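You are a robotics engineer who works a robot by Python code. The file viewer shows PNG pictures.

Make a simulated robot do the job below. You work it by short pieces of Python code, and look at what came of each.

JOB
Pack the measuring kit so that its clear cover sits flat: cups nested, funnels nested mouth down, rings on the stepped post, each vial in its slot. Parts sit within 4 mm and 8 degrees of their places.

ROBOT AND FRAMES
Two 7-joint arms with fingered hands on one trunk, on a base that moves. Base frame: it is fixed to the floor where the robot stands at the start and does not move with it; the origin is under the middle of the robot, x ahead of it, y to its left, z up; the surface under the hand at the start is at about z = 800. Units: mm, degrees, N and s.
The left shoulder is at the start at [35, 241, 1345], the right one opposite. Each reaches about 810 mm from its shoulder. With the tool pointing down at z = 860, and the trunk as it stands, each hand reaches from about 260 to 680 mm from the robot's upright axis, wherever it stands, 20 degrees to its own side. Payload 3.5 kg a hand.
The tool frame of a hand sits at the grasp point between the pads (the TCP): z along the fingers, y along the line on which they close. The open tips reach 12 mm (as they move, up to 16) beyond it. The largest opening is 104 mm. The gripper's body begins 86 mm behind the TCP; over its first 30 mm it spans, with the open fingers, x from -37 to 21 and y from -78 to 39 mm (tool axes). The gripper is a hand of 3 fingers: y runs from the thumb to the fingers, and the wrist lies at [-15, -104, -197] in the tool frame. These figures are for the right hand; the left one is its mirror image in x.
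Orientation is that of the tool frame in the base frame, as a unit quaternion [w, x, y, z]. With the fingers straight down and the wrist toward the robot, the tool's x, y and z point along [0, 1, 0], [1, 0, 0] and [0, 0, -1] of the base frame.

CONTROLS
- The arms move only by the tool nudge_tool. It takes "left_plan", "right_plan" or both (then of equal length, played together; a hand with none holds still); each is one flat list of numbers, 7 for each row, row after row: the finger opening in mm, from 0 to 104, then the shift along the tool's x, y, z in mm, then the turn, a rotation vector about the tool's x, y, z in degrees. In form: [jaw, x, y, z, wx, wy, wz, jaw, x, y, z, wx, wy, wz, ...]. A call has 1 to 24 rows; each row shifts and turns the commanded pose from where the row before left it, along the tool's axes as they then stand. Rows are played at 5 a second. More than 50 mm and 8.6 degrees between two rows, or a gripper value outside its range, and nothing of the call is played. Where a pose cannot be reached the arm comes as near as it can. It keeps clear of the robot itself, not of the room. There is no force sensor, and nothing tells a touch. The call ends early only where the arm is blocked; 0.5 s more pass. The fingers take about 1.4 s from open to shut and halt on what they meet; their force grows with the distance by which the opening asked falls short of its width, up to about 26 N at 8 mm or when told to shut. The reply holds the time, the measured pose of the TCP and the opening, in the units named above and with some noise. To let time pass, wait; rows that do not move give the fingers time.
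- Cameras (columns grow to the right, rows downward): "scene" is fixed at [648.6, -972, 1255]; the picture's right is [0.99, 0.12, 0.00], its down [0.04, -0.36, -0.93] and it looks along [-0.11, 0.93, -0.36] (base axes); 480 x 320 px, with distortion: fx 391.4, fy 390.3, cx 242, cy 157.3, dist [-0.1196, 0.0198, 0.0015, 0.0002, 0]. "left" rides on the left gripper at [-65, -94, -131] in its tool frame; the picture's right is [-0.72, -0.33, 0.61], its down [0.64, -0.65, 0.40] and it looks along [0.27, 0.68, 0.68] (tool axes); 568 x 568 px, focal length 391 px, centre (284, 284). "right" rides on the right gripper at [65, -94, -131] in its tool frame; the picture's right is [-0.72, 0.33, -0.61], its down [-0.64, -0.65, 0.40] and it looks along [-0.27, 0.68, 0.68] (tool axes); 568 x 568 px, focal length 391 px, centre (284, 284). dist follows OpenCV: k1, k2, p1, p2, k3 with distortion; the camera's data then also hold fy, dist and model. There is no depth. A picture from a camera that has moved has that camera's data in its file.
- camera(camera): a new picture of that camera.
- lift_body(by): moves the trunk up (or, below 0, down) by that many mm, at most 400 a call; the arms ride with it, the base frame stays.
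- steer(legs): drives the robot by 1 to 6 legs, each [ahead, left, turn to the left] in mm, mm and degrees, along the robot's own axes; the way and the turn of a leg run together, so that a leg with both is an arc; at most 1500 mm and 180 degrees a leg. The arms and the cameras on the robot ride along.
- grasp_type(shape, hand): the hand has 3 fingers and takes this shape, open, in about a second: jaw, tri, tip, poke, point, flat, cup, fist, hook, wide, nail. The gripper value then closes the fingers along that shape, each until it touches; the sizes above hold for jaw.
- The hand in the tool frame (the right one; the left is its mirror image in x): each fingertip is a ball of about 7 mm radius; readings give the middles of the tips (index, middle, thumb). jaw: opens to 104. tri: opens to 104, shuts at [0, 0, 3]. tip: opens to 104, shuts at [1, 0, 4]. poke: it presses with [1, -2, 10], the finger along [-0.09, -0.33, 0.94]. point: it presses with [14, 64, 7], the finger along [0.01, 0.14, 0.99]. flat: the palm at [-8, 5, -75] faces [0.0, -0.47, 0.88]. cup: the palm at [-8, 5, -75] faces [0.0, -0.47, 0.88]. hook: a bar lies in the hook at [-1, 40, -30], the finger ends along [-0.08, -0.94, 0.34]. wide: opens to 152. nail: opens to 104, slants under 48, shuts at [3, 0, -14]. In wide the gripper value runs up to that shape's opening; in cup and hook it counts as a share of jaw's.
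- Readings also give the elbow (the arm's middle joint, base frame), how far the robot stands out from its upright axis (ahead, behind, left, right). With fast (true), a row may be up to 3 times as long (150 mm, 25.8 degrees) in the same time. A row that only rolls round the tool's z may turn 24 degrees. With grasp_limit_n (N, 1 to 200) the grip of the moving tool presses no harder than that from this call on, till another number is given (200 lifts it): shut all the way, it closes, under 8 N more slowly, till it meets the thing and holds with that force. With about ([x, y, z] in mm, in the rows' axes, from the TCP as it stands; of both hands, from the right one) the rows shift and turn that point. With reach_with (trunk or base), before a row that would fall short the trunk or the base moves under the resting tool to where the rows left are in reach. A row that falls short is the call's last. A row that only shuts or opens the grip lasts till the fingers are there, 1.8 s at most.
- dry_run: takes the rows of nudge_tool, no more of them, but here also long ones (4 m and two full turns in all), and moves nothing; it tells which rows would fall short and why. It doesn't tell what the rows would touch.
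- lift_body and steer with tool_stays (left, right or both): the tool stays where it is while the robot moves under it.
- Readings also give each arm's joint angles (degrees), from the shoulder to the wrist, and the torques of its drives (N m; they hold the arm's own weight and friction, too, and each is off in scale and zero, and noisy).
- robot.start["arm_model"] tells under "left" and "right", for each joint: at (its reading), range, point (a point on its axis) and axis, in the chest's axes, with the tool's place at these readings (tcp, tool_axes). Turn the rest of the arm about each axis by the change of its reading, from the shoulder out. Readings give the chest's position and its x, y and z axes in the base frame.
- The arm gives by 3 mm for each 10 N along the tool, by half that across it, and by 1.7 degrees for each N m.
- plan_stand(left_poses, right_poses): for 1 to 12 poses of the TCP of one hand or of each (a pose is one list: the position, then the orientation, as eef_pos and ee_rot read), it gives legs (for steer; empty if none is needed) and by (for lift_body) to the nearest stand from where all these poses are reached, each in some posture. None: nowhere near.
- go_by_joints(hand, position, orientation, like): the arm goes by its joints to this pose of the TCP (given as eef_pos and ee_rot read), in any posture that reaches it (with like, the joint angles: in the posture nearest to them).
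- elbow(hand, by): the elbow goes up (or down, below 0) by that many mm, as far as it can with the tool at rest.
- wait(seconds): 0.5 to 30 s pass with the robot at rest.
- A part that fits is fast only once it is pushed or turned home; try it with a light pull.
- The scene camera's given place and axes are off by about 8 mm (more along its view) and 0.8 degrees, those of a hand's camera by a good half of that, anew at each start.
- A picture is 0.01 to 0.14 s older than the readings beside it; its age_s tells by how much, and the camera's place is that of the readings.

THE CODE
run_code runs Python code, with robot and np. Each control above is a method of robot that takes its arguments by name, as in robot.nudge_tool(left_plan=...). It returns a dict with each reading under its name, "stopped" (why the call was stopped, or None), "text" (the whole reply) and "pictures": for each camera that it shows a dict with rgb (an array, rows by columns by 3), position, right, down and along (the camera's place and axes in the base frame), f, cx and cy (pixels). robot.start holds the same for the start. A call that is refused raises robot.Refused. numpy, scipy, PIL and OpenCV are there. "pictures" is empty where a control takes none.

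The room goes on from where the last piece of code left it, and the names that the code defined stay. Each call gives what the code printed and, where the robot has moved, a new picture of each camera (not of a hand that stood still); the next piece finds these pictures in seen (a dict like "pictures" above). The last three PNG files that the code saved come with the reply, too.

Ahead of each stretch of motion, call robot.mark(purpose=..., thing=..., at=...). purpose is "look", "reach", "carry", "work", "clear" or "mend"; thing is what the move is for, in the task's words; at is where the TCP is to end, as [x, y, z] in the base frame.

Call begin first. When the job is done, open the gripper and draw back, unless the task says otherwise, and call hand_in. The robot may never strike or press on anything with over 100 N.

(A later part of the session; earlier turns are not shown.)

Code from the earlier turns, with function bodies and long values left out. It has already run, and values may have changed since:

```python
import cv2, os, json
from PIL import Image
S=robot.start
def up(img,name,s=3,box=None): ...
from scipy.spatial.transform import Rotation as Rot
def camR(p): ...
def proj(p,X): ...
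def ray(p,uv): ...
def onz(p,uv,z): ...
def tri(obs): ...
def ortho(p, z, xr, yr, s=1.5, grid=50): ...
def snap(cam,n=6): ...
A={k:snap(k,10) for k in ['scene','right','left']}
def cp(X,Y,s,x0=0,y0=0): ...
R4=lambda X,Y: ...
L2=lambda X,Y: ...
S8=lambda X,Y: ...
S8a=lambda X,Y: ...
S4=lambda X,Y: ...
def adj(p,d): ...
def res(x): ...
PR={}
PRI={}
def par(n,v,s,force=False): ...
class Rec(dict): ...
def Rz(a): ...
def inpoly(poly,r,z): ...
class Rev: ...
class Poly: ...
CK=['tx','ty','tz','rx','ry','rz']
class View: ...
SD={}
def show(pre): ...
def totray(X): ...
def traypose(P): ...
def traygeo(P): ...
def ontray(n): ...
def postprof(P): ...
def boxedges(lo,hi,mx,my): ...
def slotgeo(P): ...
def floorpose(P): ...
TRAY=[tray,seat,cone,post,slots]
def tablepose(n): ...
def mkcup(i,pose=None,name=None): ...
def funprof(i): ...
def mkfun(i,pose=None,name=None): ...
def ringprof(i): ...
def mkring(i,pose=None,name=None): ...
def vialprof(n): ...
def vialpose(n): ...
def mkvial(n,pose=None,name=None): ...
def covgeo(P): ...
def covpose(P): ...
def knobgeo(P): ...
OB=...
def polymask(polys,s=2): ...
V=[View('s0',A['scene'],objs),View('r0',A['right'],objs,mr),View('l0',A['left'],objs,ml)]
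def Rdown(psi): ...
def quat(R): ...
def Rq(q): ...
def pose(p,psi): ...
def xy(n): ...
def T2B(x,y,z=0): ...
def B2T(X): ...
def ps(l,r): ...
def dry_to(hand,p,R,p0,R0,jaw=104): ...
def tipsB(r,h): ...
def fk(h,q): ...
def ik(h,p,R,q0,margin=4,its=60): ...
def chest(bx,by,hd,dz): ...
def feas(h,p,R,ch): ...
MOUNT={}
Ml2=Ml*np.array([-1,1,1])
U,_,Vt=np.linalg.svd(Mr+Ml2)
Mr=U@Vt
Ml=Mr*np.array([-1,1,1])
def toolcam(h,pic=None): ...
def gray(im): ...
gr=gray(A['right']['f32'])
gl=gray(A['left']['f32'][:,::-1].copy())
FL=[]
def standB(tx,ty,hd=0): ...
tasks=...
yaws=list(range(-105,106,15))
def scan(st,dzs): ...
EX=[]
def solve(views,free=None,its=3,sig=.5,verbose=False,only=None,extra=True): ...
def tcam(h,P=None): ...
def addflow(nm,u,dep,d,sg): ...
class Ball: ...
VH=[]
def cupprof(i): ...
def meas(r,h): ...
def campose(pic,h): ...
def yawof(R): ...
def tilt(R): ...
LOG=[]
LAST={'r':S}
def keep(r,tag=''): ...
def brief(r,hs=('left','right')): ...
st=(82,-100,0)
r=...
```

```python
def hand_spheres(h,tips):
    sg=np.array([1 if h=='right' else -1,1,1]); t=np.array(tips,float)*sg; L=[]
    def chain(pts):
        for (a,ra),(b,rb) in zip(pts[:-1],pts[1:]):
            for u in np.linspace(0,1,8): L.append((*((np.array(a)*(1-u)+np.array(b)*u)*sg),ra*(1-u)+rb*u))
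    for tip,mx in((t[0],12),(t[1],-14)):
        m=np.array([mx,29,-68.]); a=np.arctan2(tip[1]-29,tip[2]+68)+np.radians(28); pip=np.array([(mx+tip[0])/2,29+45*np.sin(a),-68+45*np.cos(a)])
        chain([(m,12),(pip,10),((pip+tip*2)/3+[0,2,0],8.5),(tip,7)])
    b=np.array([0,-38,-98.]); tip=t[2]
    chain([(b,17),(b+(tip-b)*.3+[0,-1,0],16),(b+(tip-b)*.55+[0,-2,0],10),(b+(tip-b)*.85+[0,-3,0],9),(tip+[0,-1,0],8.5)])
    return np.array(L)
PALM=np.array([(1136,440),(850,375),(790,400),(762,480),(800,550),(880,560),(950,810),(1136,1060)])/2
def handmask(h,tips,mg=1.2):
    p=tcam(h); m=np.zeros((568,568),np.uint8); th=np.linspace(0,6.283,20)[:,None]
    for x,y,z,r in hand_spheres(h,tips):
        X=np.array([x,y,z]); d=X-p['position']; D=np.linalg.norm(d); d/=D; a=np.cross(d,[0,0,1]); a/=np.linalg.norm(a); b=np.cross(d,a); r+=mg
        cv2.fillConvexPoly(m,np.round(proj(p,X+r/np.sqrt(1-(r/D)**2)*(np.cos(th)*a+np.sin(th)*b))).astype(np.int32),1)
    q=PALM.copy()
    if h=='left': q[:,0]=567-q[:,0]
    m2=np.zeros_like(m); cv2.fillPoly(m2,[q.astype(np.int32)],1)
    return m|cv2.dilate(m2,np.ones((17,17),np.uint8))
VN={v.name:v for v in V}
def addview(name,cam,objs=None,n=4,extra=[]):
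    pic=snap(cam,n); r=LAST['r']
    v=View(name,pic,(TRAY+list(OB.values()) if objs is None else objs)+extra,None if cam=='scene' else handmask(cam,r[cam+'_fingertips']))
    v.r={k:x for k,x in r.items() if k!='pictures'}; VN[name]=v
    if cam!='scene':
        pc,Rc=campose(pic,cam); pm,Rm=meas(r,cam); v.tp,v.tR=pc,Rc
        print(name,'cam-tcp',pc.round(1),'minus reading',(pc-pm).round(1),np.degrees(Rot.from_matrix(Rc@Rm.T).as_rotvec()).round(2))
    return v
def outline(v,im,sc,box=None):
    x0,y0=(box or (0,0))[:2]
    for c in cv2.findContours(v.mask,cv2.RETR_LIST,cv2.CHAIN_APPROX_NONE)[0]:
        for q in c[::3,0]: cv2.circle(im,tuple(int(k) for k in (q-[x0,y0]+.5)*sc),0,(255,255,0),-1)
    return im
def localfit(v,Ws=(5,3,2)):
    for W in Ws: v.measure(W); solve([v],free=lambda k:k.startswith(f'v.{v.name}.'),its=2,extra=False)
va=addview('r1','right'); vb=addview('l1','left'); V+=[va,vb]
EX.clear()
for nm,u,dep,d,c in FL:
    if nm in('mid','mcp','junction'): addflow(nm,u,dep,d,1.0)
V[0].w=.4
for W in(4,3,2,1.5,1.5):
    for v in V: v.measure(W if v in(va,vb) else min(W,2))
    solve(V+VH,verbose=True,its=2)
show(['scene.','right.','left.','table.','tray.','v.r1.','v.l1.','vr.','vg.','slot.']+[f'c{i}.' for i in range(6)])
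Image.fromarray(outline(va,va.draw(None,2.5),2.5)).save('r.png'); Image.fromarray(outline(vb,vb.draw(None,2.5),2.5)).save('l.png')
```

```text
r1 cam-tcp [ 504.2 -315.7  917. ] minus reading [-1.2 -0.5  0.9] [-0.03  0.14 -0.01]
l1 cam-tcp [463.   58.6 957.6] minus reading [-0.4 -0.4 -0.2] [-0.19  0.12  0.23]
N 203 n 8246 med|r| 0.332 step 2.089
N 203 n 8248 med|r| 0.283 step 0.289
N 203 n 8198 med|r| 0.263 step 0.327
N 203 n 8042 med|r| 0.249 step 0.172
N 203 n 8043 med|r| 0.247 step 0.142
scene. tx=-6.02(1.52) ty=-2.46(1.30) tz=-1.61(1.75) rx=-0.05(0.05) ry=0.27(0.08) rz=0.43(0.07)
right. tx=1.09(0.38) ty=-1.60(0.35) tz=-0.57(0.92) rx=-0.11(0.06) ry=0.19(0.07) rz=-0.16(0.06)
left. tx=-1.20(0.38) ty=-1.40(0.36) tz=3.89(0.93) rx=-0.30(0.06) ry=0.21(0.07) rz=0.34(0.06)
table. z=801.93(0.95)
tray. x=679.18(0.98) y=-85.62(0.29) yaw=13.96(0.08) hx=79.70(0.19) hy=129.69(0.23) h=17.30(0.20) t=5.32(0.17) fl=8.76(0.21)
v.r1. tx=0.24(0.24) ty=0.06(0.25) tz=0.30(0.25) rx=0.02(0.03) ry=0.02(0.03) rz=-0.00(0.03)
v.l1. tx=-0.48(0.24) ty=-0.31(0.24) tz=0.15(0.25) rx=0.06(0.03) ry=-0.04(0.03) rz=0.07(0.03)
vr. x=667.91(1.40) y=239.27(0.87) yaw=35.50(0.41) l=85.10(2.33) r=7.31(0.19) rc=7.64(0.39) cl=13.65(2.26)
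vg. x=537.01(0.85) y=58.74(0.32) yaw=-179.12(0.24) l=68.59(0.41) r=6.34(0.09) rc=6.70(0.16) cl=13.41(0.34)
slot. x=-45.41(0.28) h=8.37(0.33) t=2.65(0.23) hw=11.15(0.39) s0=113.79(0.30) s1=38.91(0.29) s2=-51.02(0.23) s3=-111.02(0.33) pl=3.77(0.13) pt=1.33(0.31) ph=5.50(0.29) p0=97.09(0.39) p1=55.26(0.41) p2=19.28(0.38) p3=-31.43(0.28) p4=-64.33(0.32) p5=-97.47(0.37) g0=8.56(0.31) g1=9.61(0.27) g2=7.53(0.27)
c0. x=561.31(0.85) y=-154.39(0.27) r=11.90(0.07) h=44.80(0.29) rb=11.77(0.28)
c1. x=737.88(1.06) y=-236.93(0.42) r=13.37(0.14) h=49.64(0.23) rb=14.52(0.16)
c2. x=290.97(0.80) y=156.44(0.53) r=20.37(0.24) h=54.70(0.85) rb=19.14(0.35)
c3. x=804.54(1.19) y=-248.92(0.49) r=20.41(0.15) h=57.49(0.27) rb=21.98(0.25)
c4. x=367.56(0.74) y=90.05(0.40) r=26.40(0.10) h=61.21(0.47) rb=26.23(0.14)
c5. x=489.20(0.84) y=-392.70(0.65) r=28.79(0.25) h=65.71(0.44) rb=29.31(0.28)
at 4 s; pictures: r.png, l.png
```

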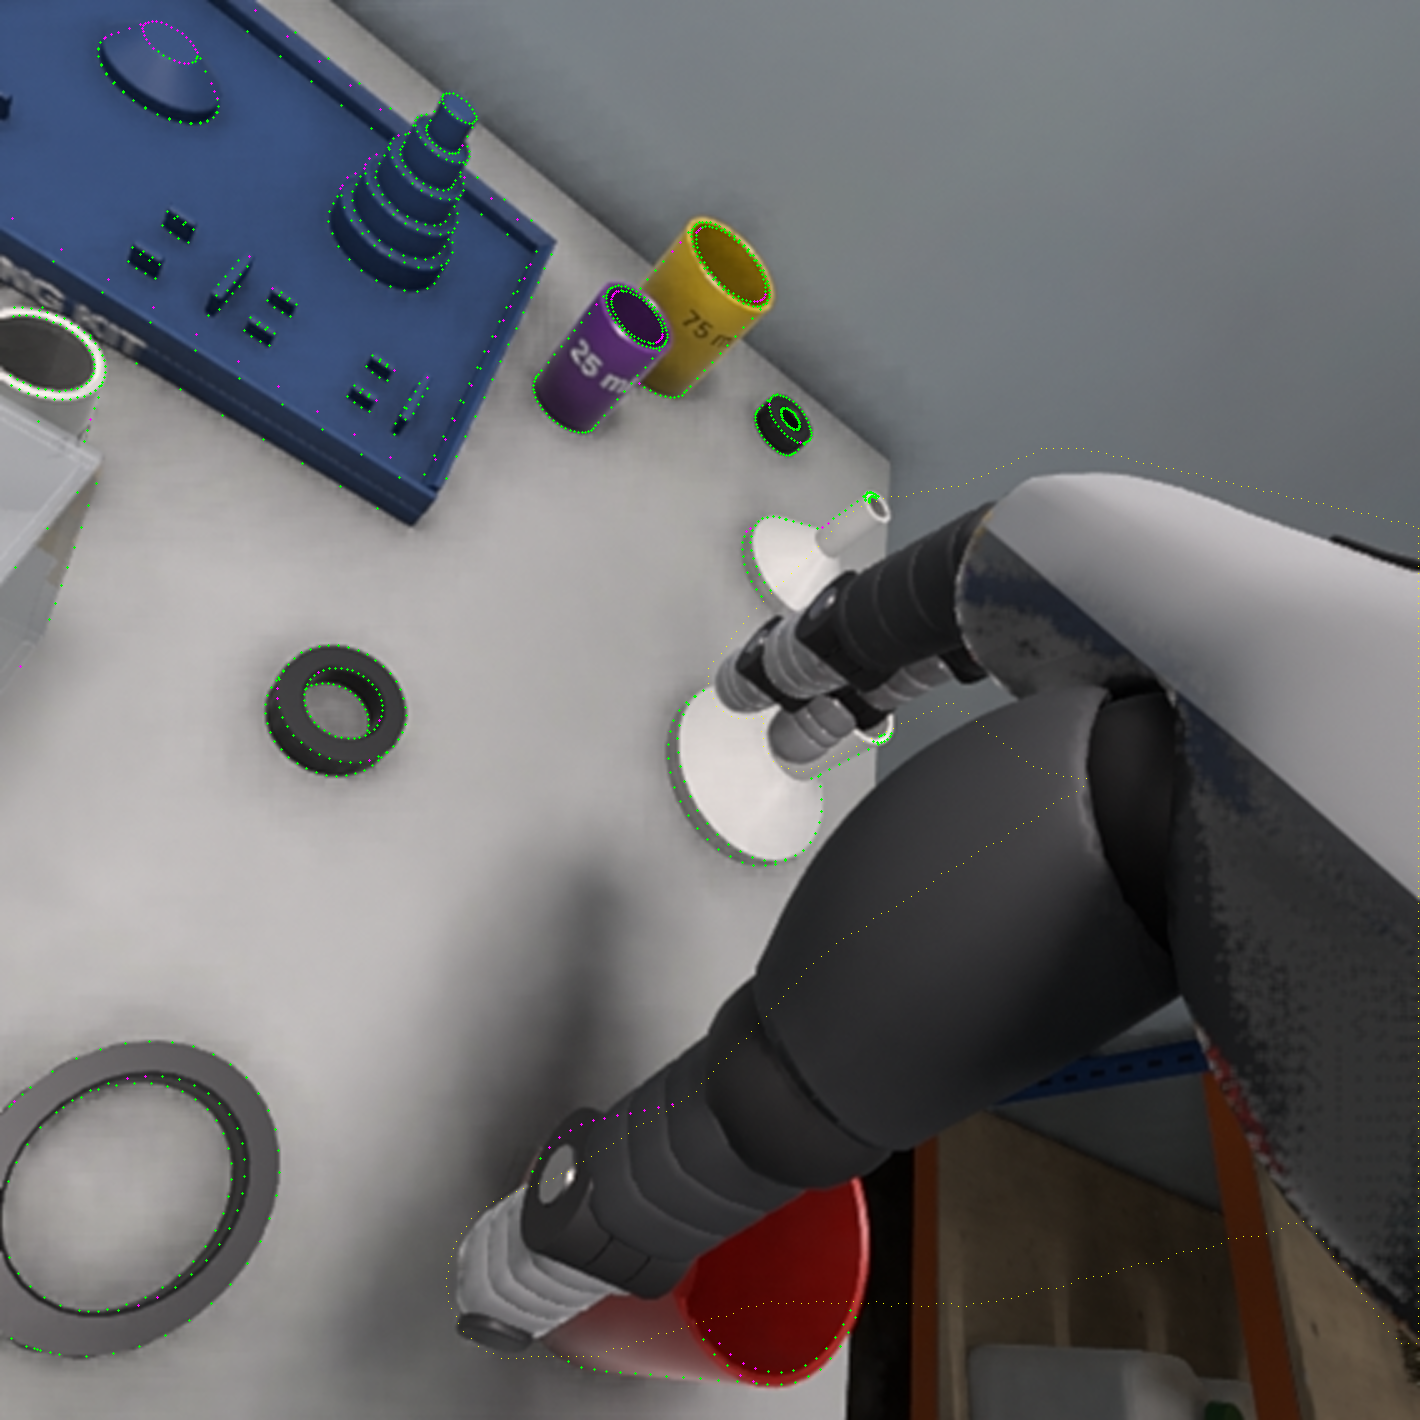

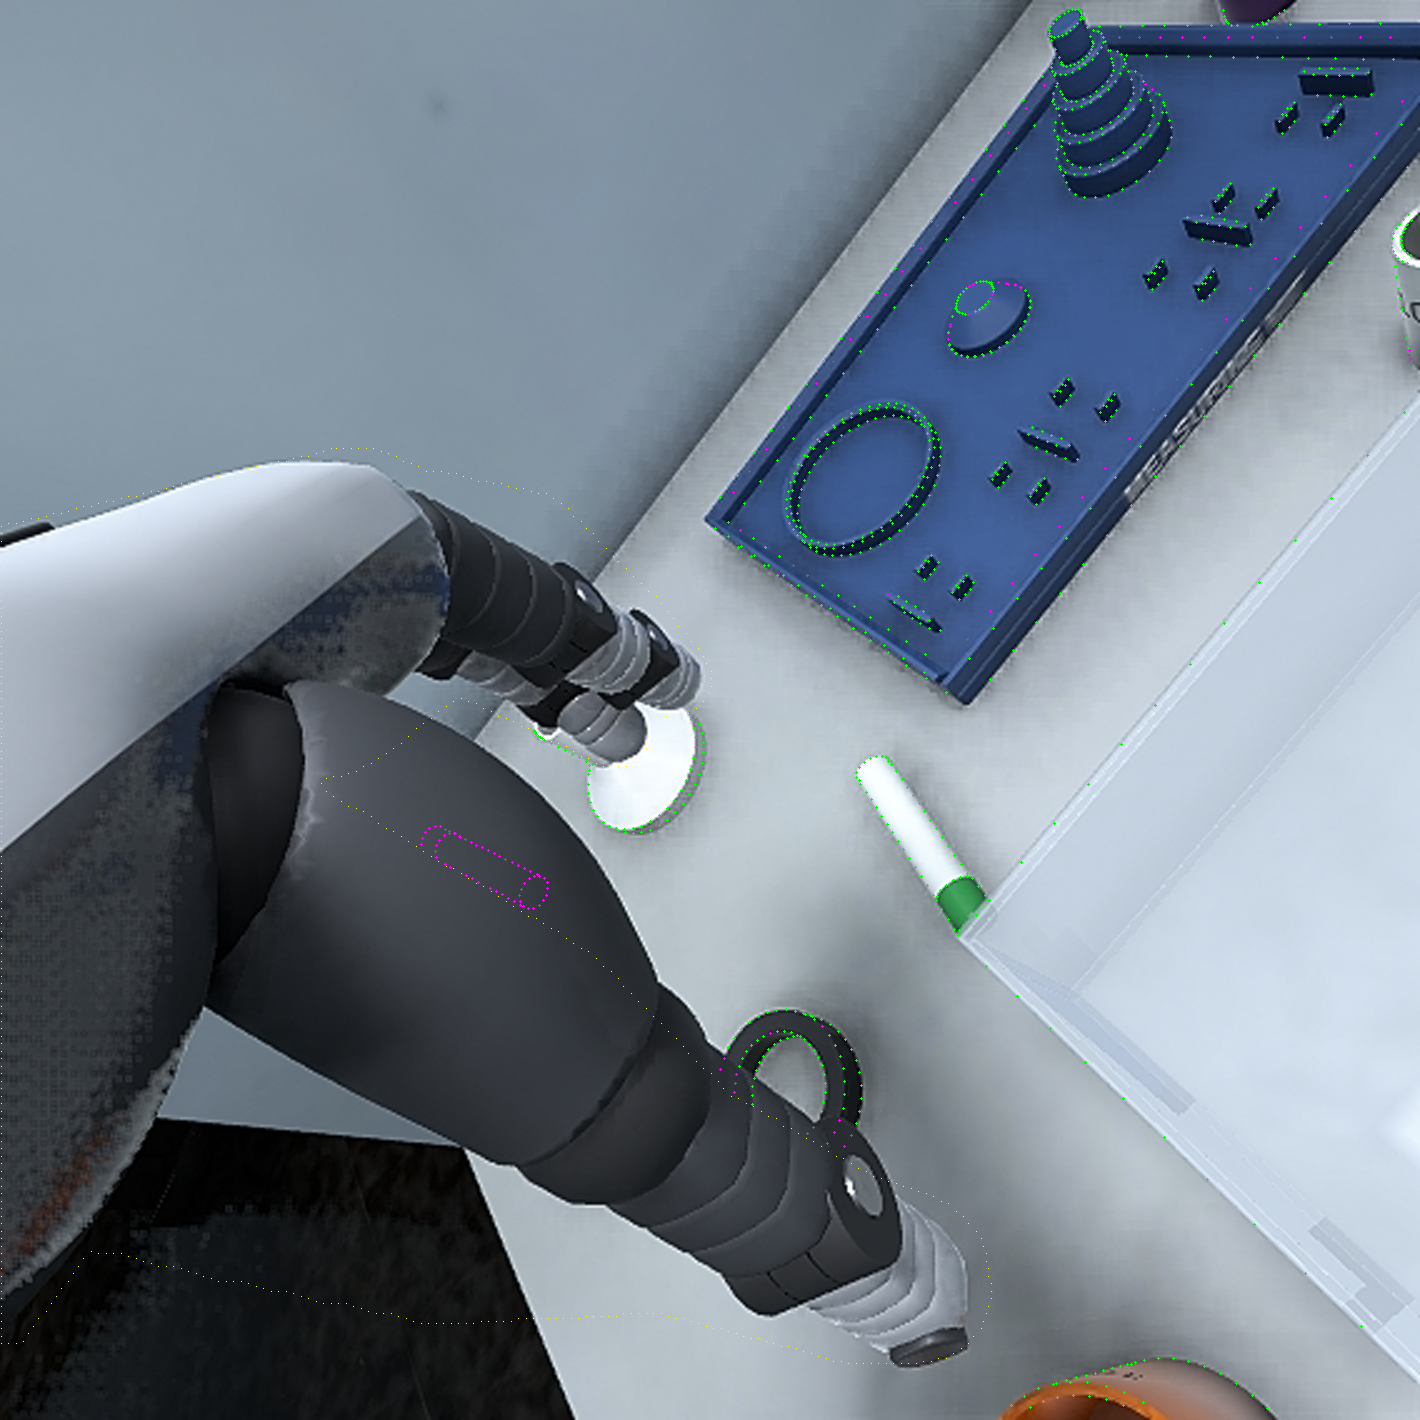

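```python
def hand_spheres(h,tips):
    sg=np.array([1 if h=='right' else -1,1,1]); t=np.array(tips,float)*sg; L=[]
    def chain(pts):
        for (a,ra),(b,rb) in zip(pts[:-1],pts[1:]):
            for u in np.linspace(0,1,8): L.append((*((np.array(a)*(1-u)+np.array(b)*u)*sg),ra*(1-u)+rb*u))
    for tip,mx in((t[0],10),(t[1],-14)):
        m=np.array([mx,29,-68.]); a=np.arctan2(tip[1]-29,tip[2]+68)+np.radians(25); pip=np.array([(mx+tip[0])/2,29+45*np.sin(a),-68+45*np.cos(a)])
        chain([(m,11),(pip,9),((pip+tip*2)/3+[0,2,0],8),(tip,7)])
    b=np.array([0,-26,-98.]); tip=t[2]
    chain([(b,15),(b+(tip-b)*.3+[0,-1,0],16.5),(b+(tip-b)*.55+[0,-3,0],10.5),(b+(tip-b)*.85+[0,-4,0],9.5),(tip+[0,-1,0],8.5)])
    return np.array(L)
for v in(va,vb): v.mask=handmask(v.cam,v.r[v.cam+'_fingertips'])
X,e=tri([(V[2].camera(),L2(606,100)),(vb.camera(),cp(436,105,2.5))]); print('wall speck',B2T(X).round(0),e)
def Rof(w): return Rdown(w[3])@Rot.from_rotvec(np.radians([w[4],w[5],0])).as_matrix()
def wof(p,R,jaw):
    y=yawof(R)
    for _ in range(4):
        v=np.degrees(Rot.from_matrix(Rdown(y).T@R).as_rotvec()); y-=v[2]
    return np.array([*p,y,v[0],v[1],jaw])
JAW={'left':104.,'right':104.}
def cur(h): return campose(robot.camera(camera=h)['pictures'][h],h)
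def W(p,yaw,jaw=None,lx=0,ly=0,v=38,b=25): return dict(w=np.array([*p,yaw,lx,ly,np.nan if jaw is None else jaw],float),v=v,b=b)
def dense(w0,wps):
    K=[w0]
    for q in wps:
        w=q['w'].copy()
        if np.isnan(w[6]): w[6]=K[-1][6]
        K.append(w)
    out=[K[0]];vs=[wps[0]['v']]; a=K[0]
    for i in range(1,len(K)):
        v=wps[i-1]['v']
        if i<len(K)-1:
            l0=np.linalg.norm(K[i][:3]-K[i-1][:3])+1e-6; l1=np.linalg.norm(K[i+1][:3]-K[i][:3])+1e-6; b=wps[i-1]['b']
            e0=K[i]+(K[i-1]-K[i])*min(.5,b/l0); e1=K[i]+(K[i+1]-K[i])*min(.5,b/l1)
        else: e0=K[i]
        for u in np.linspace(0,1,41)[1:]: out.append(a+(e0-a)*u); vs.append(v)
        if i<len(K)-1:
            for u in np.linspace(0,1,21)[1:]: out.append((1-u)**2*e0+2*u*(1-u)*K[i]+u*u*e1); vs.append(v**(1-u)*wps[i]['v']**u)
            a=e1
    return np.array(out),np.array(vs)
def timed(w0,wps,amax=7.8,ramp=1.3,jrate=16):
    D,vs=dense(w0,wps); d=np.diff(D,axis=0)
    c=np.maximum.reduce([np.linalg.norm(d[:,:3],axis=1)/vs[1:],np.linalg.norm(d[:,3:6],axis=1)/amax,np.abs(d[:,6])/jrate])+1e-9; s=np.r_[0,np.cumsum(c)]
    N=max(1,int(np.ceil(s[-1]+ramp-.3))); t=np.linspace(0,N,N*20+1); sp=np.clip(np.minimum(t,N-t)/ramp,0,1); u=np.r_[0,np.cumsum((sp[1:]+sp[:-1])/2)]; u=u[::20]/u[-1]*s[-1]
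    return np.stack([np.interp(u,s,D[:,k]) for k in range(7)],1)
def torows(Ws):
    rows=[]
    for a,b in zip(Ws[:-1],Ws[1:]):
        Ra,Rb=Rof(a),Rof(b); rows.append([float(np.clip(b[6],0,104)),*map(float,(b[:3]-a[:3])@Ra),*map(float,np.degrees(Rot.from_matrix(Ra.T@Rb).as_rotvec()))])
    return rows
TIPS={'left':[],'right':[]}
def go(h,wps,dry=False,limit=None,tail=[],pre=[],start=None,check=True,**kw):
    p,R=cur(h); w0=wof(p,R,JAW[h]) if start is None else start
    if pre: w0[6]=pre[-1]
    Ws=timed(w0,wps,**kw) if wps else np.array([w0])
    rows=[[float(j),0,0,0,0,0,0] for j in pre]+torows(Ws)+[[float(j),0,0,0,0,0,0] for j in tail]
    if check or dry:
        t=robot.dry_run(**{h+'_plan':sum(rows[:24],[])})['text'].split('\n')[0]
        if dry or 'fall short' in t:
            print('DRY',len(rows),t)
            if not dry: raise RuntimeError('not played')
            return Ws
    n=len(rows); parts=[rows] if n<=24 else [rows[:n//2],rows[n//2:]]
    for part in parts:
        k={h+'_plan':sum(part,[])}
        if limit: k['grasp_limit_n']=limit
        r=keep(robot.nudge_tool(**k),h); JAW[h]=part[-1][0]
        if r['stopped']: break
    p,R=cur(h); w=wof(p,R,r[h+'_gripper_width']); TIPS[h].append((JAW[h],r[h+'_gripper_width'],r[h+'_fingertips']))
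    print(h,n,'rows; at',w.round(1),'err',(w-Ws[-1])[:6].round(2),'tips',r[h+'_fingertips'],'q',r[h+'_joint angles'],'elbT',B2T(r[h+'_elbow']).round(0),'chest',r['chest position'],'t',r['clock'])
    return r
yv=PR['vg.yaw']+90
wps=[W([*xy('vg'),905],yv,30,b=40),W([*xy('vg'),860],yv,30,v=25)]
wps=[W([522,59,915],yv+25,45,b=40),W([*xy('vg'),858],yv,30,v=25)]
Ws=go('left',wps,dry=True); print(Ws.round(0))
```

```text
wall speck [151.  73. 181.] [array([-0. ,  0.1]), array([-0. , -0.1])]
DRY 13 every row is in reach
[[463.  59. 958.   0.   1.  -0. 104.]
 [466.  59. 956.  -3.   1.  -0. 101.]
 [472.  59. 951. -10.   1.  -0.  95.]
 [479.  59. 946. -18.   1.  -0.  88.]
 [486.  59. 941. -25.   1.  -0.  81.]
 [493.  59. 936. -33.   1.  -0.  74.]
 [500.  59. 930. -41.   1.  -0.  67.]
 [507.  59. 924. -48.   0.  -0.  60.]
 [514.  59. 917. -56.   0.  -0.  53.]
 [520.  59. 908. -64.   0.  -0.  47.]
 [526.  59. 897. -71.   0.  -0.  41.]
 [531.  59. 881. -79.   0.   0.  36.]
 [535.  59. 865. -86.   0.   0.  32.]
 [537.  59. 858. -89.   0.   0.  30.]]
at 4 s; pictures: scene
```

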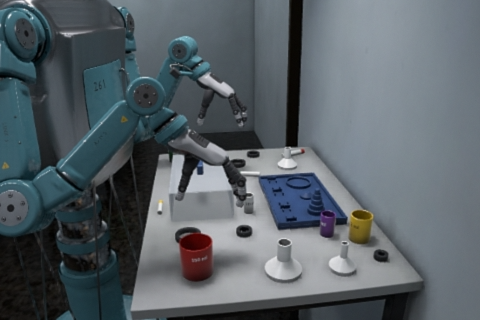

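```python
def tipmodel(h,j):
    sg=1 if h=='right' else -1; u=j/104; bow=4*u*(1-u)
    return np.array([[6.3*sg,7+51*u,4-1.2*u+4.8*bow],[-11.3*sg,7+52*u,4+5*bow],[0,-8-51*u,3-.7*u+3*bow]])
def body_spheres(h,j):
    sg=1 if h=='right' else -1; L=list(hand_spheres(h,tipmodel(h,j)))
    for u in np.linspace(0,1,6): L.append((sg*(-4-11*u),8-112*u,-88-109*u,26+22*u))
    L.append((sg*65,-94,-131,22)); L.append((sg*40,-85,-150,20))
    return np.array(L)
def sdf(ob,Q):
    o,R=ob.pose(PR); L=(Q-o)@R
    if isinstance(ob,Rev):
        pr=np.array(ob.prof(PR),float); q=np.stack([np.hypot(L[:,0],L[:,1]),L[:,2]],1); a=pr; b=np.roll(pr,-1,0); e=b-a
        t=np.clip(((q[:,None]-a)*e).sum(-1)/((e*e).sum(-1)+1e-9),0,1); d=np.linalg.norm(q[:,None]-a-t[...,None]*e,axis=-1).min(1)
        return np.where(inpoly(pr,q[:,0],q[:,1]),-d,d)
    ds=[]
    for lo,hi in ob.geo(PR)[1]:
        q=np.maximum(np.array(lo)-L,L-np.array(hi)); ds.append(np.linalg.norm(np.maximum(q,0),axis=1)+np.minimum(q.max(1),0))
    return np.min(ds,0)
def clearance(h,Ws,skip=(),held=None,lim=15,quiet=False):
    Wd=np.vstack([np.linspace(a,b,4,endpoint=False) for a,b in zip(Ws[:-1],Ws[1:])]+[Ws[-1:]]); Q=[];Rr=[];I=[]
    for i,w in enumerate(Wd):
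        B=body_spheres(h,w[6])
        if held is not None: B=np.vstack([B,held])
        Q.append(B[:,:3]@Rof(w).T+w[:3]); Rr.append(B[:,3]); I.append(np.stack([np.full(len(B),i/4),np.arange(len(B))],1))
    Q=np.vstack(Q);Rr=np.concatenate(Rr);I=np.vstack(I); out={}
    for ob in TRAY+list(OB.values()):
        if ob.name in skip: continue
        d=sdf(ob,Q)-Rr; k=d.argmin(); out[ob.name]=(d[k],I[k])
    o,R=traypose(PR); d=150-((Q-o)@R)[:,0]-Rr; out['wall']=(d.min(),I[d.argmin()]); d=Q[:,2]-Rr-PR['table.z']; out['table']=(d.min(),I[d.argmin()])
    oh='left' if h=='right' else 'right'; p,R=meas(LAST['r'],oh); B=body_spheres(oh,JAW[oh]); C=B[:,:3]@R.T+p
    d=(np.linalg.norm(Q[:,None]-C,axis=-1)-B[:,3]).min(1)-Rr; out['otherhand']=(d.min()-25,I[d.argmin()])
    if not quiet: print('clear:',{k:(round(float(v[0]),1),'row %.1f s%d'%tuple(v[1])) for k,v in out.items() if v[0]<lim})
    return out
clearance('left',Ws,lim=30)
```

```text
clear: {}
at 4 s; pictures: none, as the robot has not moved
```

```python
r=go('left',wps)
def refit(new=(),Ws=(3,2,1.5),allW=1.5,views=None,verbose=False):
    vs=views or V
    for W_ in Ws:
        for v in new: v.measure(W_)
        solve(vs+VH,its=1,verbose=verbose)
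    solve(vs+VH,its=1,verbose=True)
v=addview('l2','left'); V.append(v); refit([v],(5,3,2,1.5))
show(['right.','left.','table.','tray.','v.l2.','vg.'])
Image.fromarray(outline(v,v.draw(None,2.5),2.5)).save('l.png')
```

```text
left 13 rows; at [ 5.375e+02  6.010e+01  8.601e+02 -8.920e+01  3.000e-01 -2.000e-01
  5.000e+01] err [ 0.44  1.32  2.06 -0.03  0.26 -0.18] tips [[-5.6, 55.8, 3.3], [10.9, 21.9, 3.5], [0.3, -25.1, 2.9]] q [32.4, 20.8, -17.8, 93.2, 62.5, -96.0, -61.4] elbT [-293.  409.  177.] chest [124.8, -100.5, 1224.7] t 6.8
l2 cam-tcp [537.2  60.1 859.9] minus reading [0.4 1.8 0. ] [ 0.04 -0.04  0.08]
N 209 n 8660 med|r| 0.259 step 0.187
right. tx=1.28(0.36) ty=-1.62(0.30) tz=0.31(0.57) rx=-0.10(0.05) ry=0.16(0.06) rz=-0.13(0.06)
left. tx=-1.24(0.32) ty=-1.34(0.31) tz=4.52(0.50) rx=-0.25(0.05) ry=0.21(0.05) rz=0.34(0.05)
table. z=801.02(0.60)
tray. x=680.22(0.46) y=-85.59(0.28) yaw=13.99(0.08) hx=79.77(0.16) hy=129.90(0.18) h=17.33(0.17) t=5.49(0.16) fl=9.05(0.18)
v.l2. tx=-0.04(0.24) ty=-0.13(0.28) tz=-0.12(0.25) rx=0.04(0.03) ry=0.01(0.03) rz=0.02(0.03)
vg. x=537.82(0.37) y=58.90(0.24) yaw=-179.03(0.24) l=68.67(0.37) r=6.38(0.09) rc=6.60(0.16) cl=13.53(0.23)
at 7 s; pictures: scene, left, l.png
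```

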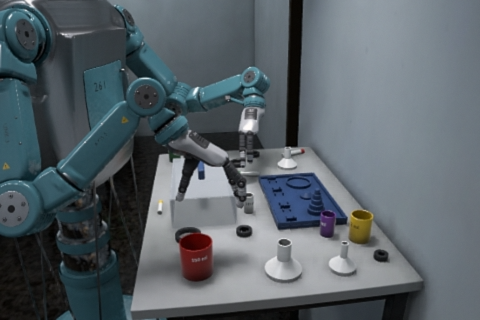

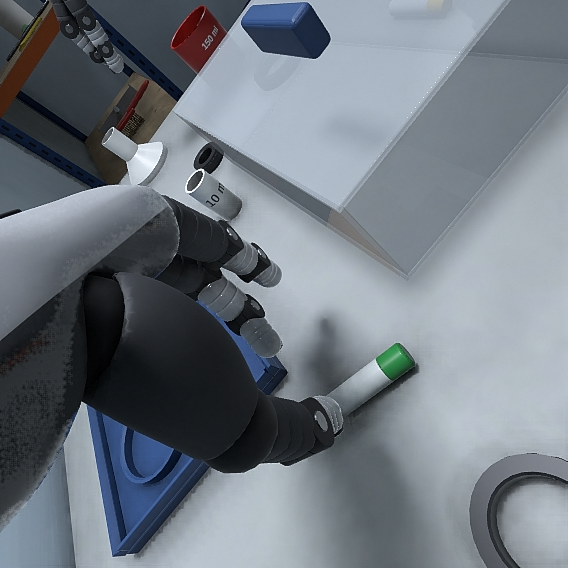

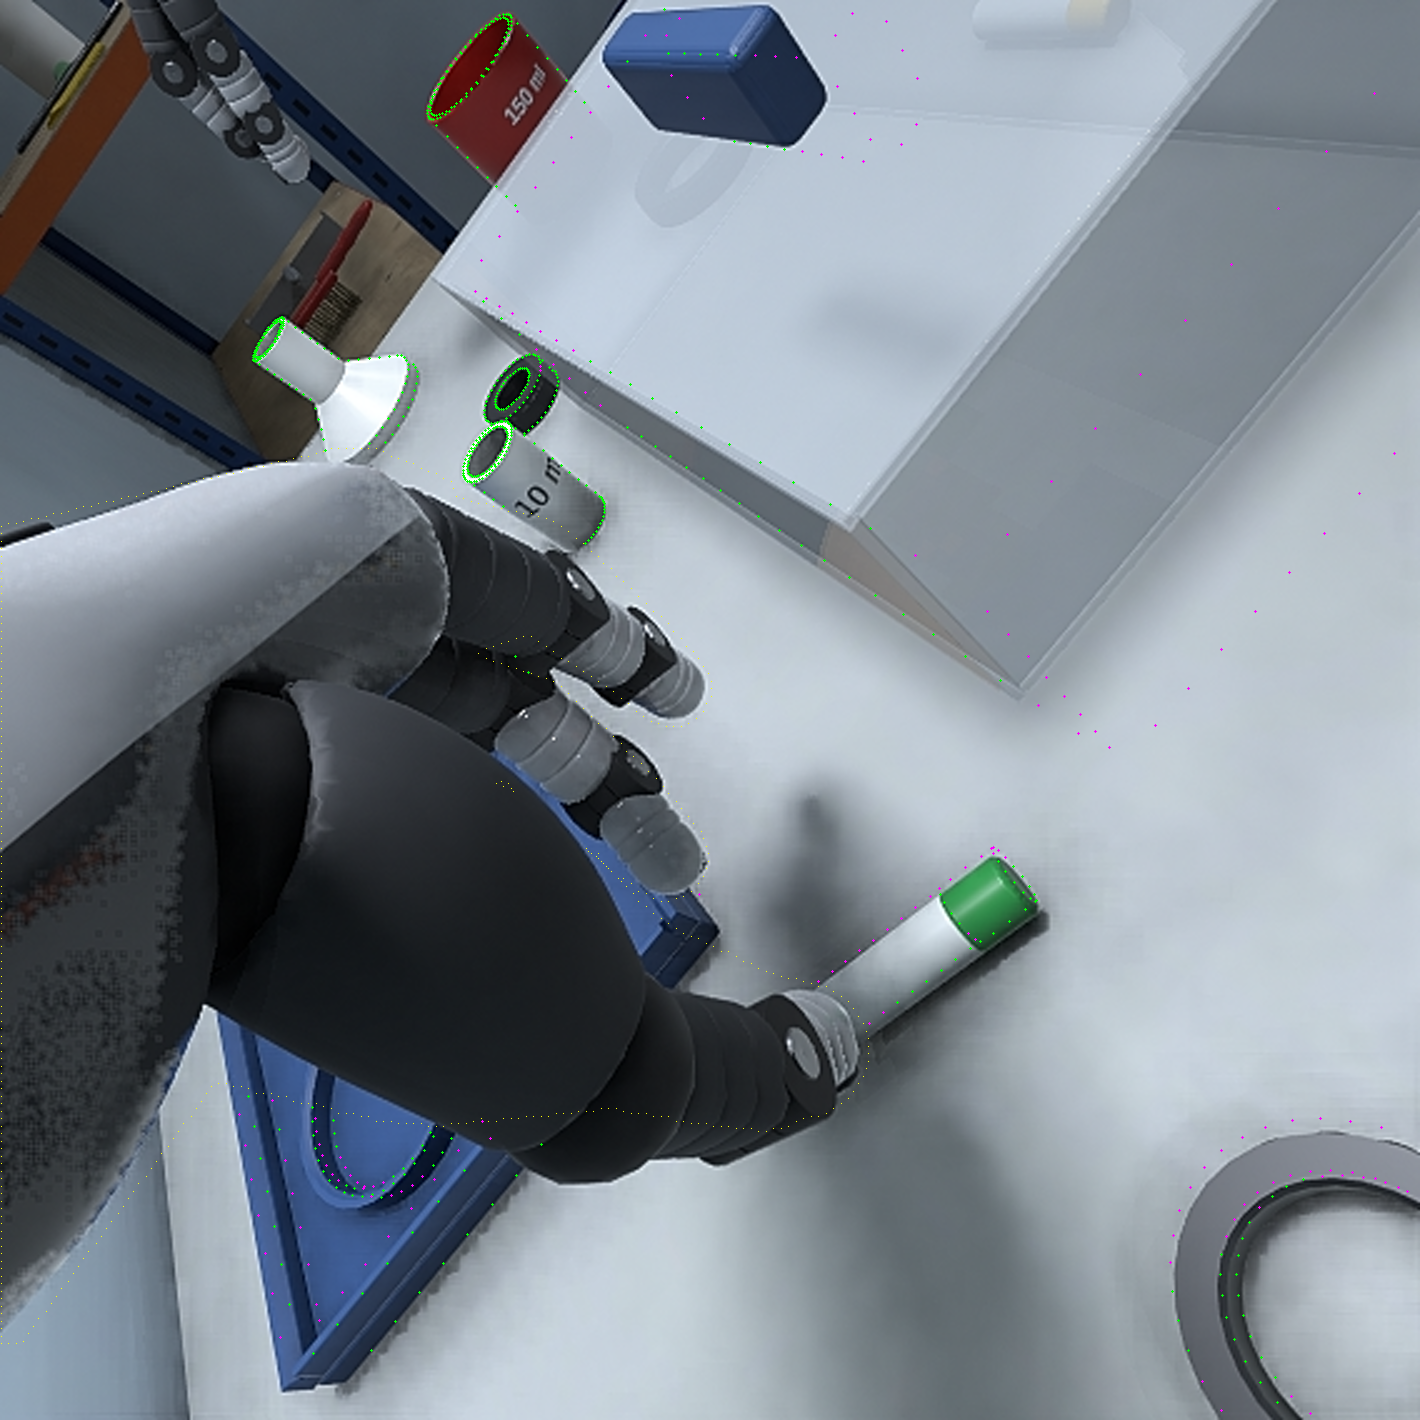

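```python
sN=snap('scene',6); rN=snap('right',4)
def crop(im,box,s): 
    x0,y0,x1,y1=box; return cv2.resize(im[y0:y1,x0:x1],None,fx=s,fy=s,interpolation=cv2.INTER_CUBIC)
b=(130,110,330,260)
Image.fromarray(np.vstack([crop(A['scene']['rgb'],b,6),crop(sN['rgb'],b,6)])).save('s.png')
Image.fromarray(np.hstack([va.pic['rgb'],rN['rgb']])).save('r.png')
print(r['text']); print(rN['position'],va.pic['position'])
print(os.listdir('pics'))
```

```text
clock: 6.8
left_eef_pos: [536.8, 58.3, 859.9]
left_ee_rot: [-0.002, 1.0, 0.007, -0.002]
left_gripper_width: 50.0
left_shape: jaw
left_fingertips: [[-5.6, 55.8, 3.3], [10.9, 21.9, 3.5], [0.3, -25.1, 2.9]]
left_joint angles: [32.4, 20.8, -17.8, 93.2, 62.5, -96.0, -61.4]
left_joint torques: [10.63, 1.27, 3.28, 3.69, 0.3, 0.24, 0.13]
left_elbow: [296.1, 240.8, 978.8]
right_eef_pos: [505.0, -315.2, 916.2]
right_ee_rot: [0.0, 0.708, 0.706, 0.001]
right_gripper_width: 103.5
right_shape: jaw
right_fingertips: [[6.3, 57.9, 2.4], [-11.3, 58.7, 4.0], [-1.1, -59.1, 1.8]]
right_joint angles: [14.7, 24.9, -16.6, 134.2, 12.7, -98.5, 29.0]
right_joint torques: [6.05, 1.68, 2.26, 3.21, -0.25, 0.59, 0.08]
right_elbow: [208.4, -460.1, 951.8]
left joints allow a turn about the tool's z of: [140.0, -100.0]
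trunk travel left (down, up): [-320.0, 434.0]
robot x, y, heading: [86.9, -100.0, -0.0]
stands out: [516.0, 240.0, 407.0, 428.0]
chest position: [124.8, -100.5, 1224.7]
chest axes: [[0.9937, -0.0015, -0.1121], [0.0015, 1.0, 0.0], [0.1121, -0.0002, 0.9937]]
[ 411.1 -249.6 1047.2] [ 410.3 -250.7 1048.3]
['136_right.png', '001_scene.png', '021_right.json', '123_left.png', '131_scene.png', '053_scene.png', '014_right.json', '001_right.png', '056_right.png', '112_right.json', '025_left.png', '129_scene.json', '015_right.json', '016_right.json', '128_scene.png', '127_left.json', '124_left.json', '056_right.json', '137_right.json', '012_right.png', '024_left.png', '114_left.json', '127_left.png', '135_right.png', '009_scene.png', '108_right.json', '000_scene.png', '105_right.png', '119_right.png', '125_left.json', '053_scene.json', '131_scene.json', '010_scene.png', '000_left.json', '109_right.png', '011_scene.png', '006_scene.png', '018_right.png', '028_left.png', '001_right.json', '015_right.png', '117_left.png', '132_scene.json', '000_left.png', '009_scene.json', '002_scene.png', '105_left.json', '056_scene.png', '137_right.png', '007_scene.png', '115_left.json', '030_left.png', '028_left.json', '119_scene.png', '011_scene.json', '126_left.json', '133_scene.json', '128_left.json', '019_right.png', '116_left.png', '000_scene.json', '013_right.json', '134_scene.json', '119_right.json', '111_right.png', '029_left.png', '113_left.png', '128_right.png', '119_scene.json', '053_right.png', '021_right.png', '114_left.png', '005_scene.png', '108_scene.json', '133_scene.png', '108_left.json', '116_left.json', '111_right.json', '108_right.png', '123_left.json', '105_scene.json', '016_right.png', '105_right.json', '135_right.json', '005_scene.json', '003_scene.json', '031_left.json', '003_scene.png',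 '000_right.png', '128_right.json', '023_left.json', '025_left.json', '130_scene.json', '018_right.json', '053_left.png', '117_left.json', '108_scene.png', '112_right.png', '023_left.png', '020_right.json', '001_left.png', '130_scene.png', '105_left.png', '108_left.png', '128_scene.json', '105_scene.png', '128_left.png', '006_scene.json', '113_left.json', '053_left.json', '029_left.json', '053_right.json', '001_left.json', '014_right.png', '024_left.json', '022_left.json', '026_left.json', '007_scene.json', '119_left.png', '138_right.json', '019_right.json', '129_scene.png', '017_right.json', '056_left.json', '008_scene.png', '030_left.json', '138_right.png', '136_right.json', '126_left.png', '027_left.png', '031_left.png', '004_scene.json', '010_scene.json', '134_scene.png', '002_scene.json', '004_scene.png', '124_left.png', '110_right.json', '110_right.png', '132_scene.png', '022_left.png', '056_scene.json', '008_scene.json', '115_left.png', '027_left.json', '120_left.png', '056_left.png', '013_right.png', '109_right.json', '012_right.json', '020_right.png', '026_left.png', '001_scene.json', '125_left.png', '119_left.json', '000_right.json', '120_left.json', '017_right.png']
at 8 s; pictures: s.png, r.png
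```

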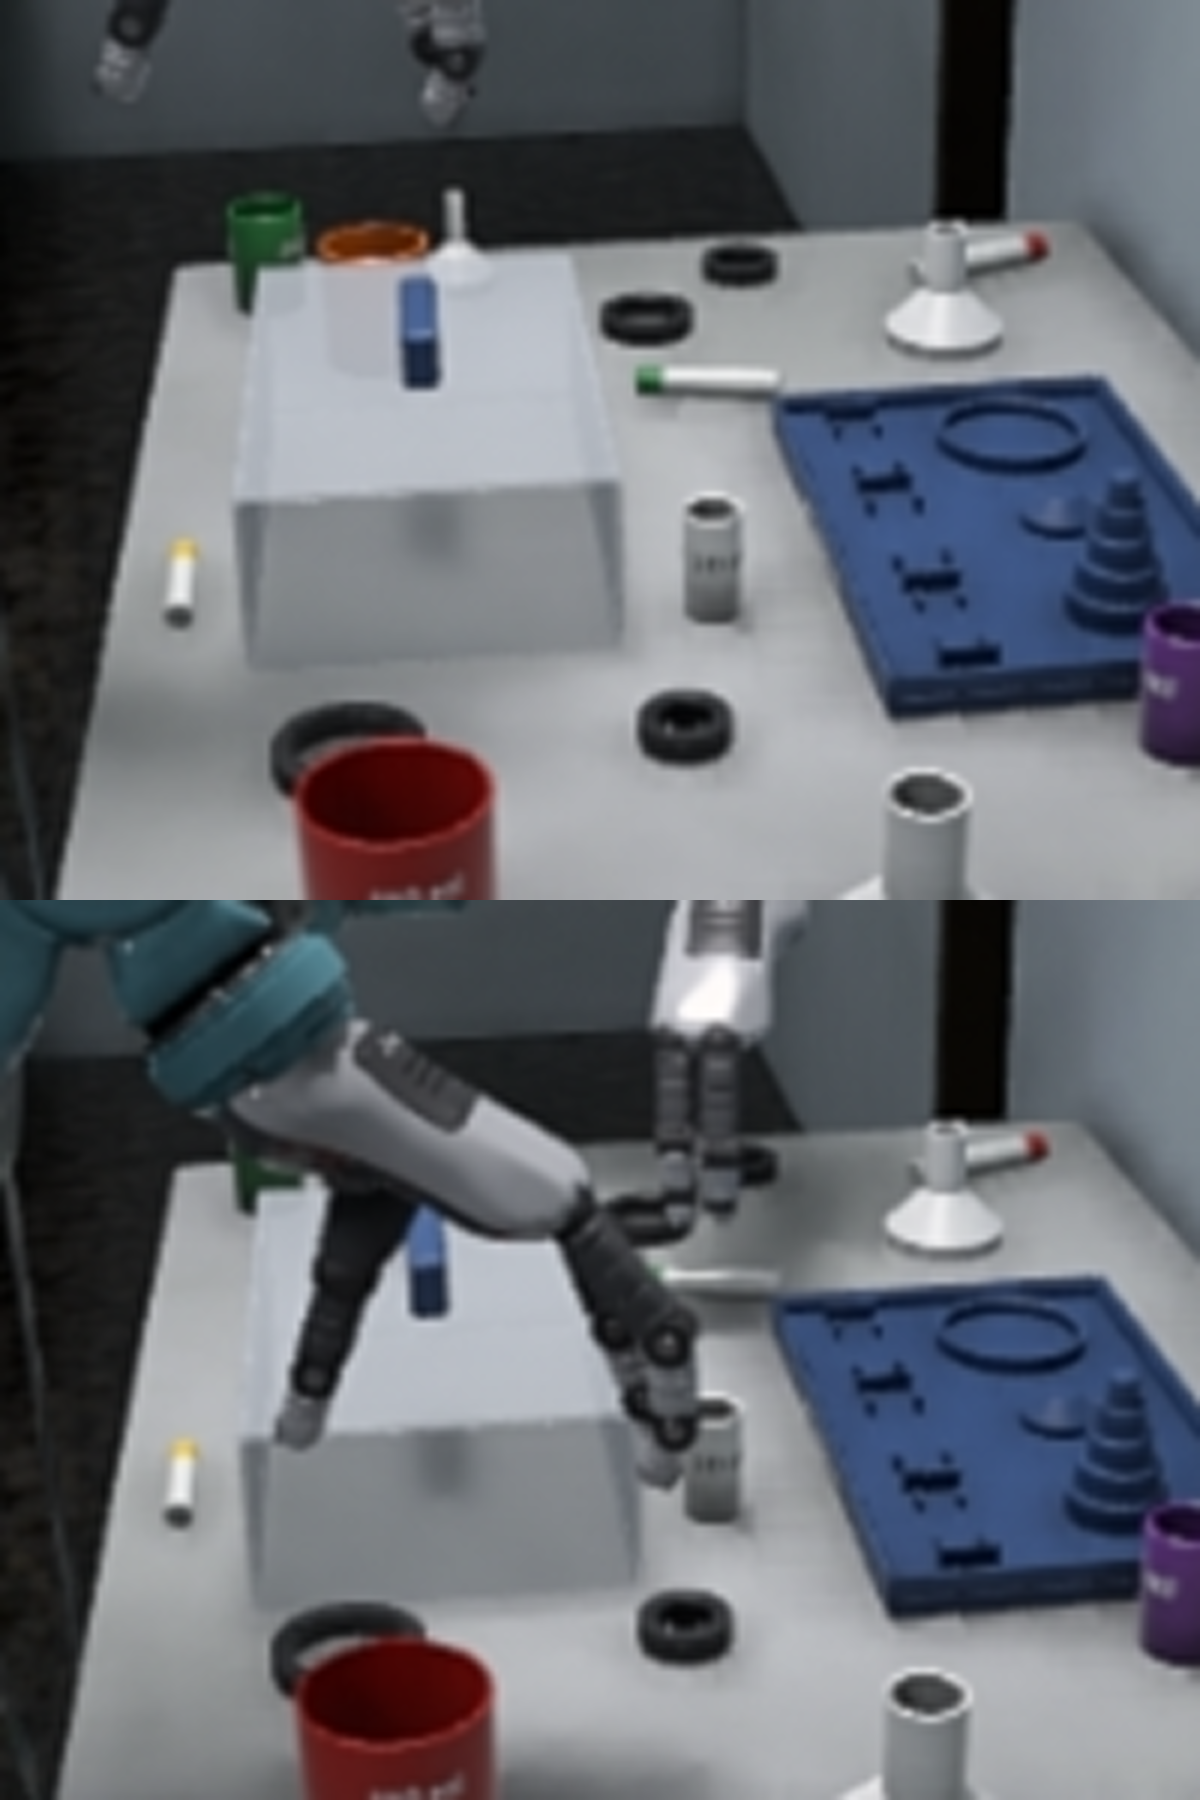

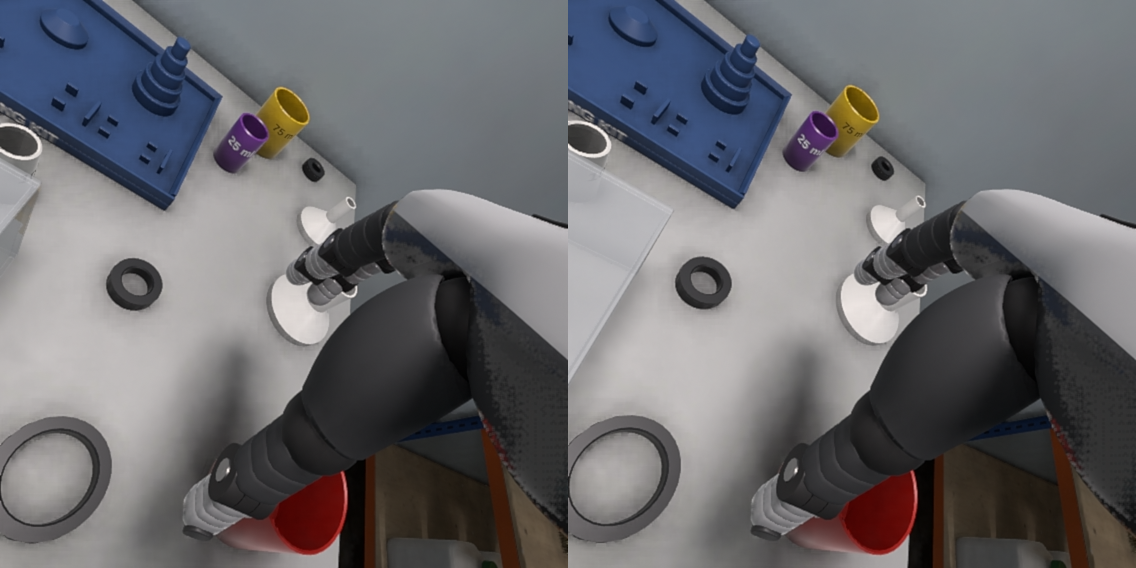

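```python
def newepoch(n,keys,guess=None,sig=(10,10,5)):
    # old views keep the old place of the thing
    pass
lN=snap('left',4); print(campose(lN,'left')[0],v.tp)
for k in('x','y','yaw'): par('covB.'+k,PR['cov.'+k],15 if k!='yaw' else 4,True)
PR['covB.x']+=30*np.sin(np.radians(14))+2; PR['covB.y']-=30*np.cos(np.radians(14))
def covposeB(P): return np.array([P['covB.x'],P['covB.y'],P['table.z']]),Rz(P['covB.yaw'])
OB['cov']=Poly('cov',covgeo,covposeB,w=.6); OB['knob']=Poly('knob',knobgeo,covposeB,w=.4)
v.objs=TRAY+list(OB.values()); v.M={}
v2=addview('r2','right'); V.append(v2)
pl_=v.camera(); pr_=v2.camera()
a=onz(pl_,cp(850,530,2.5),PR['table.z']+PR['cov.h']); b=onz(pr_,[672-568,209],PR['table.z']+PR['cov.h']); c=onz(pl_,cp(433,278,2.5),PR['table.z']+PR['cov.h']); print(B2T(a),B2T(b),B2T(c))
yw=np.degrees(np.arctan2(b[0]-a[0],a[1]-b[1])); m=(a+b)/2-Rz(yw)@[PR['cov.hx'],0,0]; PR['covB.x'],PR['covB.y'],PR['covB.yaw']=m[0],m[1],yw
refit([v,v2],(7,5,4,3,2,1.5))
show(['right.','left.','table.','tray.','v.l2.','vg.','cov.','covB.'])
Image.fromarray(outline(v,v.draw(None,2.5),2.5)).save('l.png'); up(lN['rgb'],'l2.png',2)
```

```text
[536.52265441  60.12256929 859.71723456] [537.18510156  60.0508139  859.93666597]
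r2 cam-tcp [ 504.9 -313.8  915.4] minus reading [-0.1  1.4 -0.8] [0.12 0.16 0.11]
[-165.79887631  154.16680984   73.49927103] [-164.85275098  -90.57282164   73.49927103] [-165.86876045  -93.10738084   73.49927103]
N 218 n 9848 med|r| 0.285 step 0.134
right. tx=1.00(0.35) ty=-1.51(0.29) tz=0.86(0.55) rx=-0.06(0.05) ry=0.24(0.06) rz=-0.10(0.05)
left. tx=-1.11(0.31) ty=-1.16(0.30) tz=5.47(0.48) rx=-0.19(0.05) ry=0.14(0.04) rz=0.29(0.05)
table. z=801.33(0.57)
tray. x=680.89(0.43) y=-85.08(0.25) yaw=13.98(0.07) hx=79.91(0.14) hy=129.75(0.17) h=17.41(0.15) t=5.30(0.15) fl=8.91(0.16)
v.l2. tx=-0.14(0.23) ty=-0.12(0.28) tz=0.20(0.24) rx=0.04(0.03) ry=0.00(0.03) rz=-0.01(0.03)
vg. x=538.42(0.36) y=59.18(0.24) yaw=-179.11(0.21) l=68.87(0.35) r=6.26(0.07) rc=6.30(0.13) cl=13.97(0.19)
cov. x=432.79(0.31) y=-86.52(0.22) yaw=13.57(0.11) hx=72.96(0.17) hy=122.80(0.16) h=72.46(0.25) kx=7.85(0.21) ky=34.86(0.31) kh=25.92(0.31)
covB. x=441.76(0.34) y=-113.73(0.26) yaw=14.08(0.09)
at 8 s; pictures: l.png, l2.png
```

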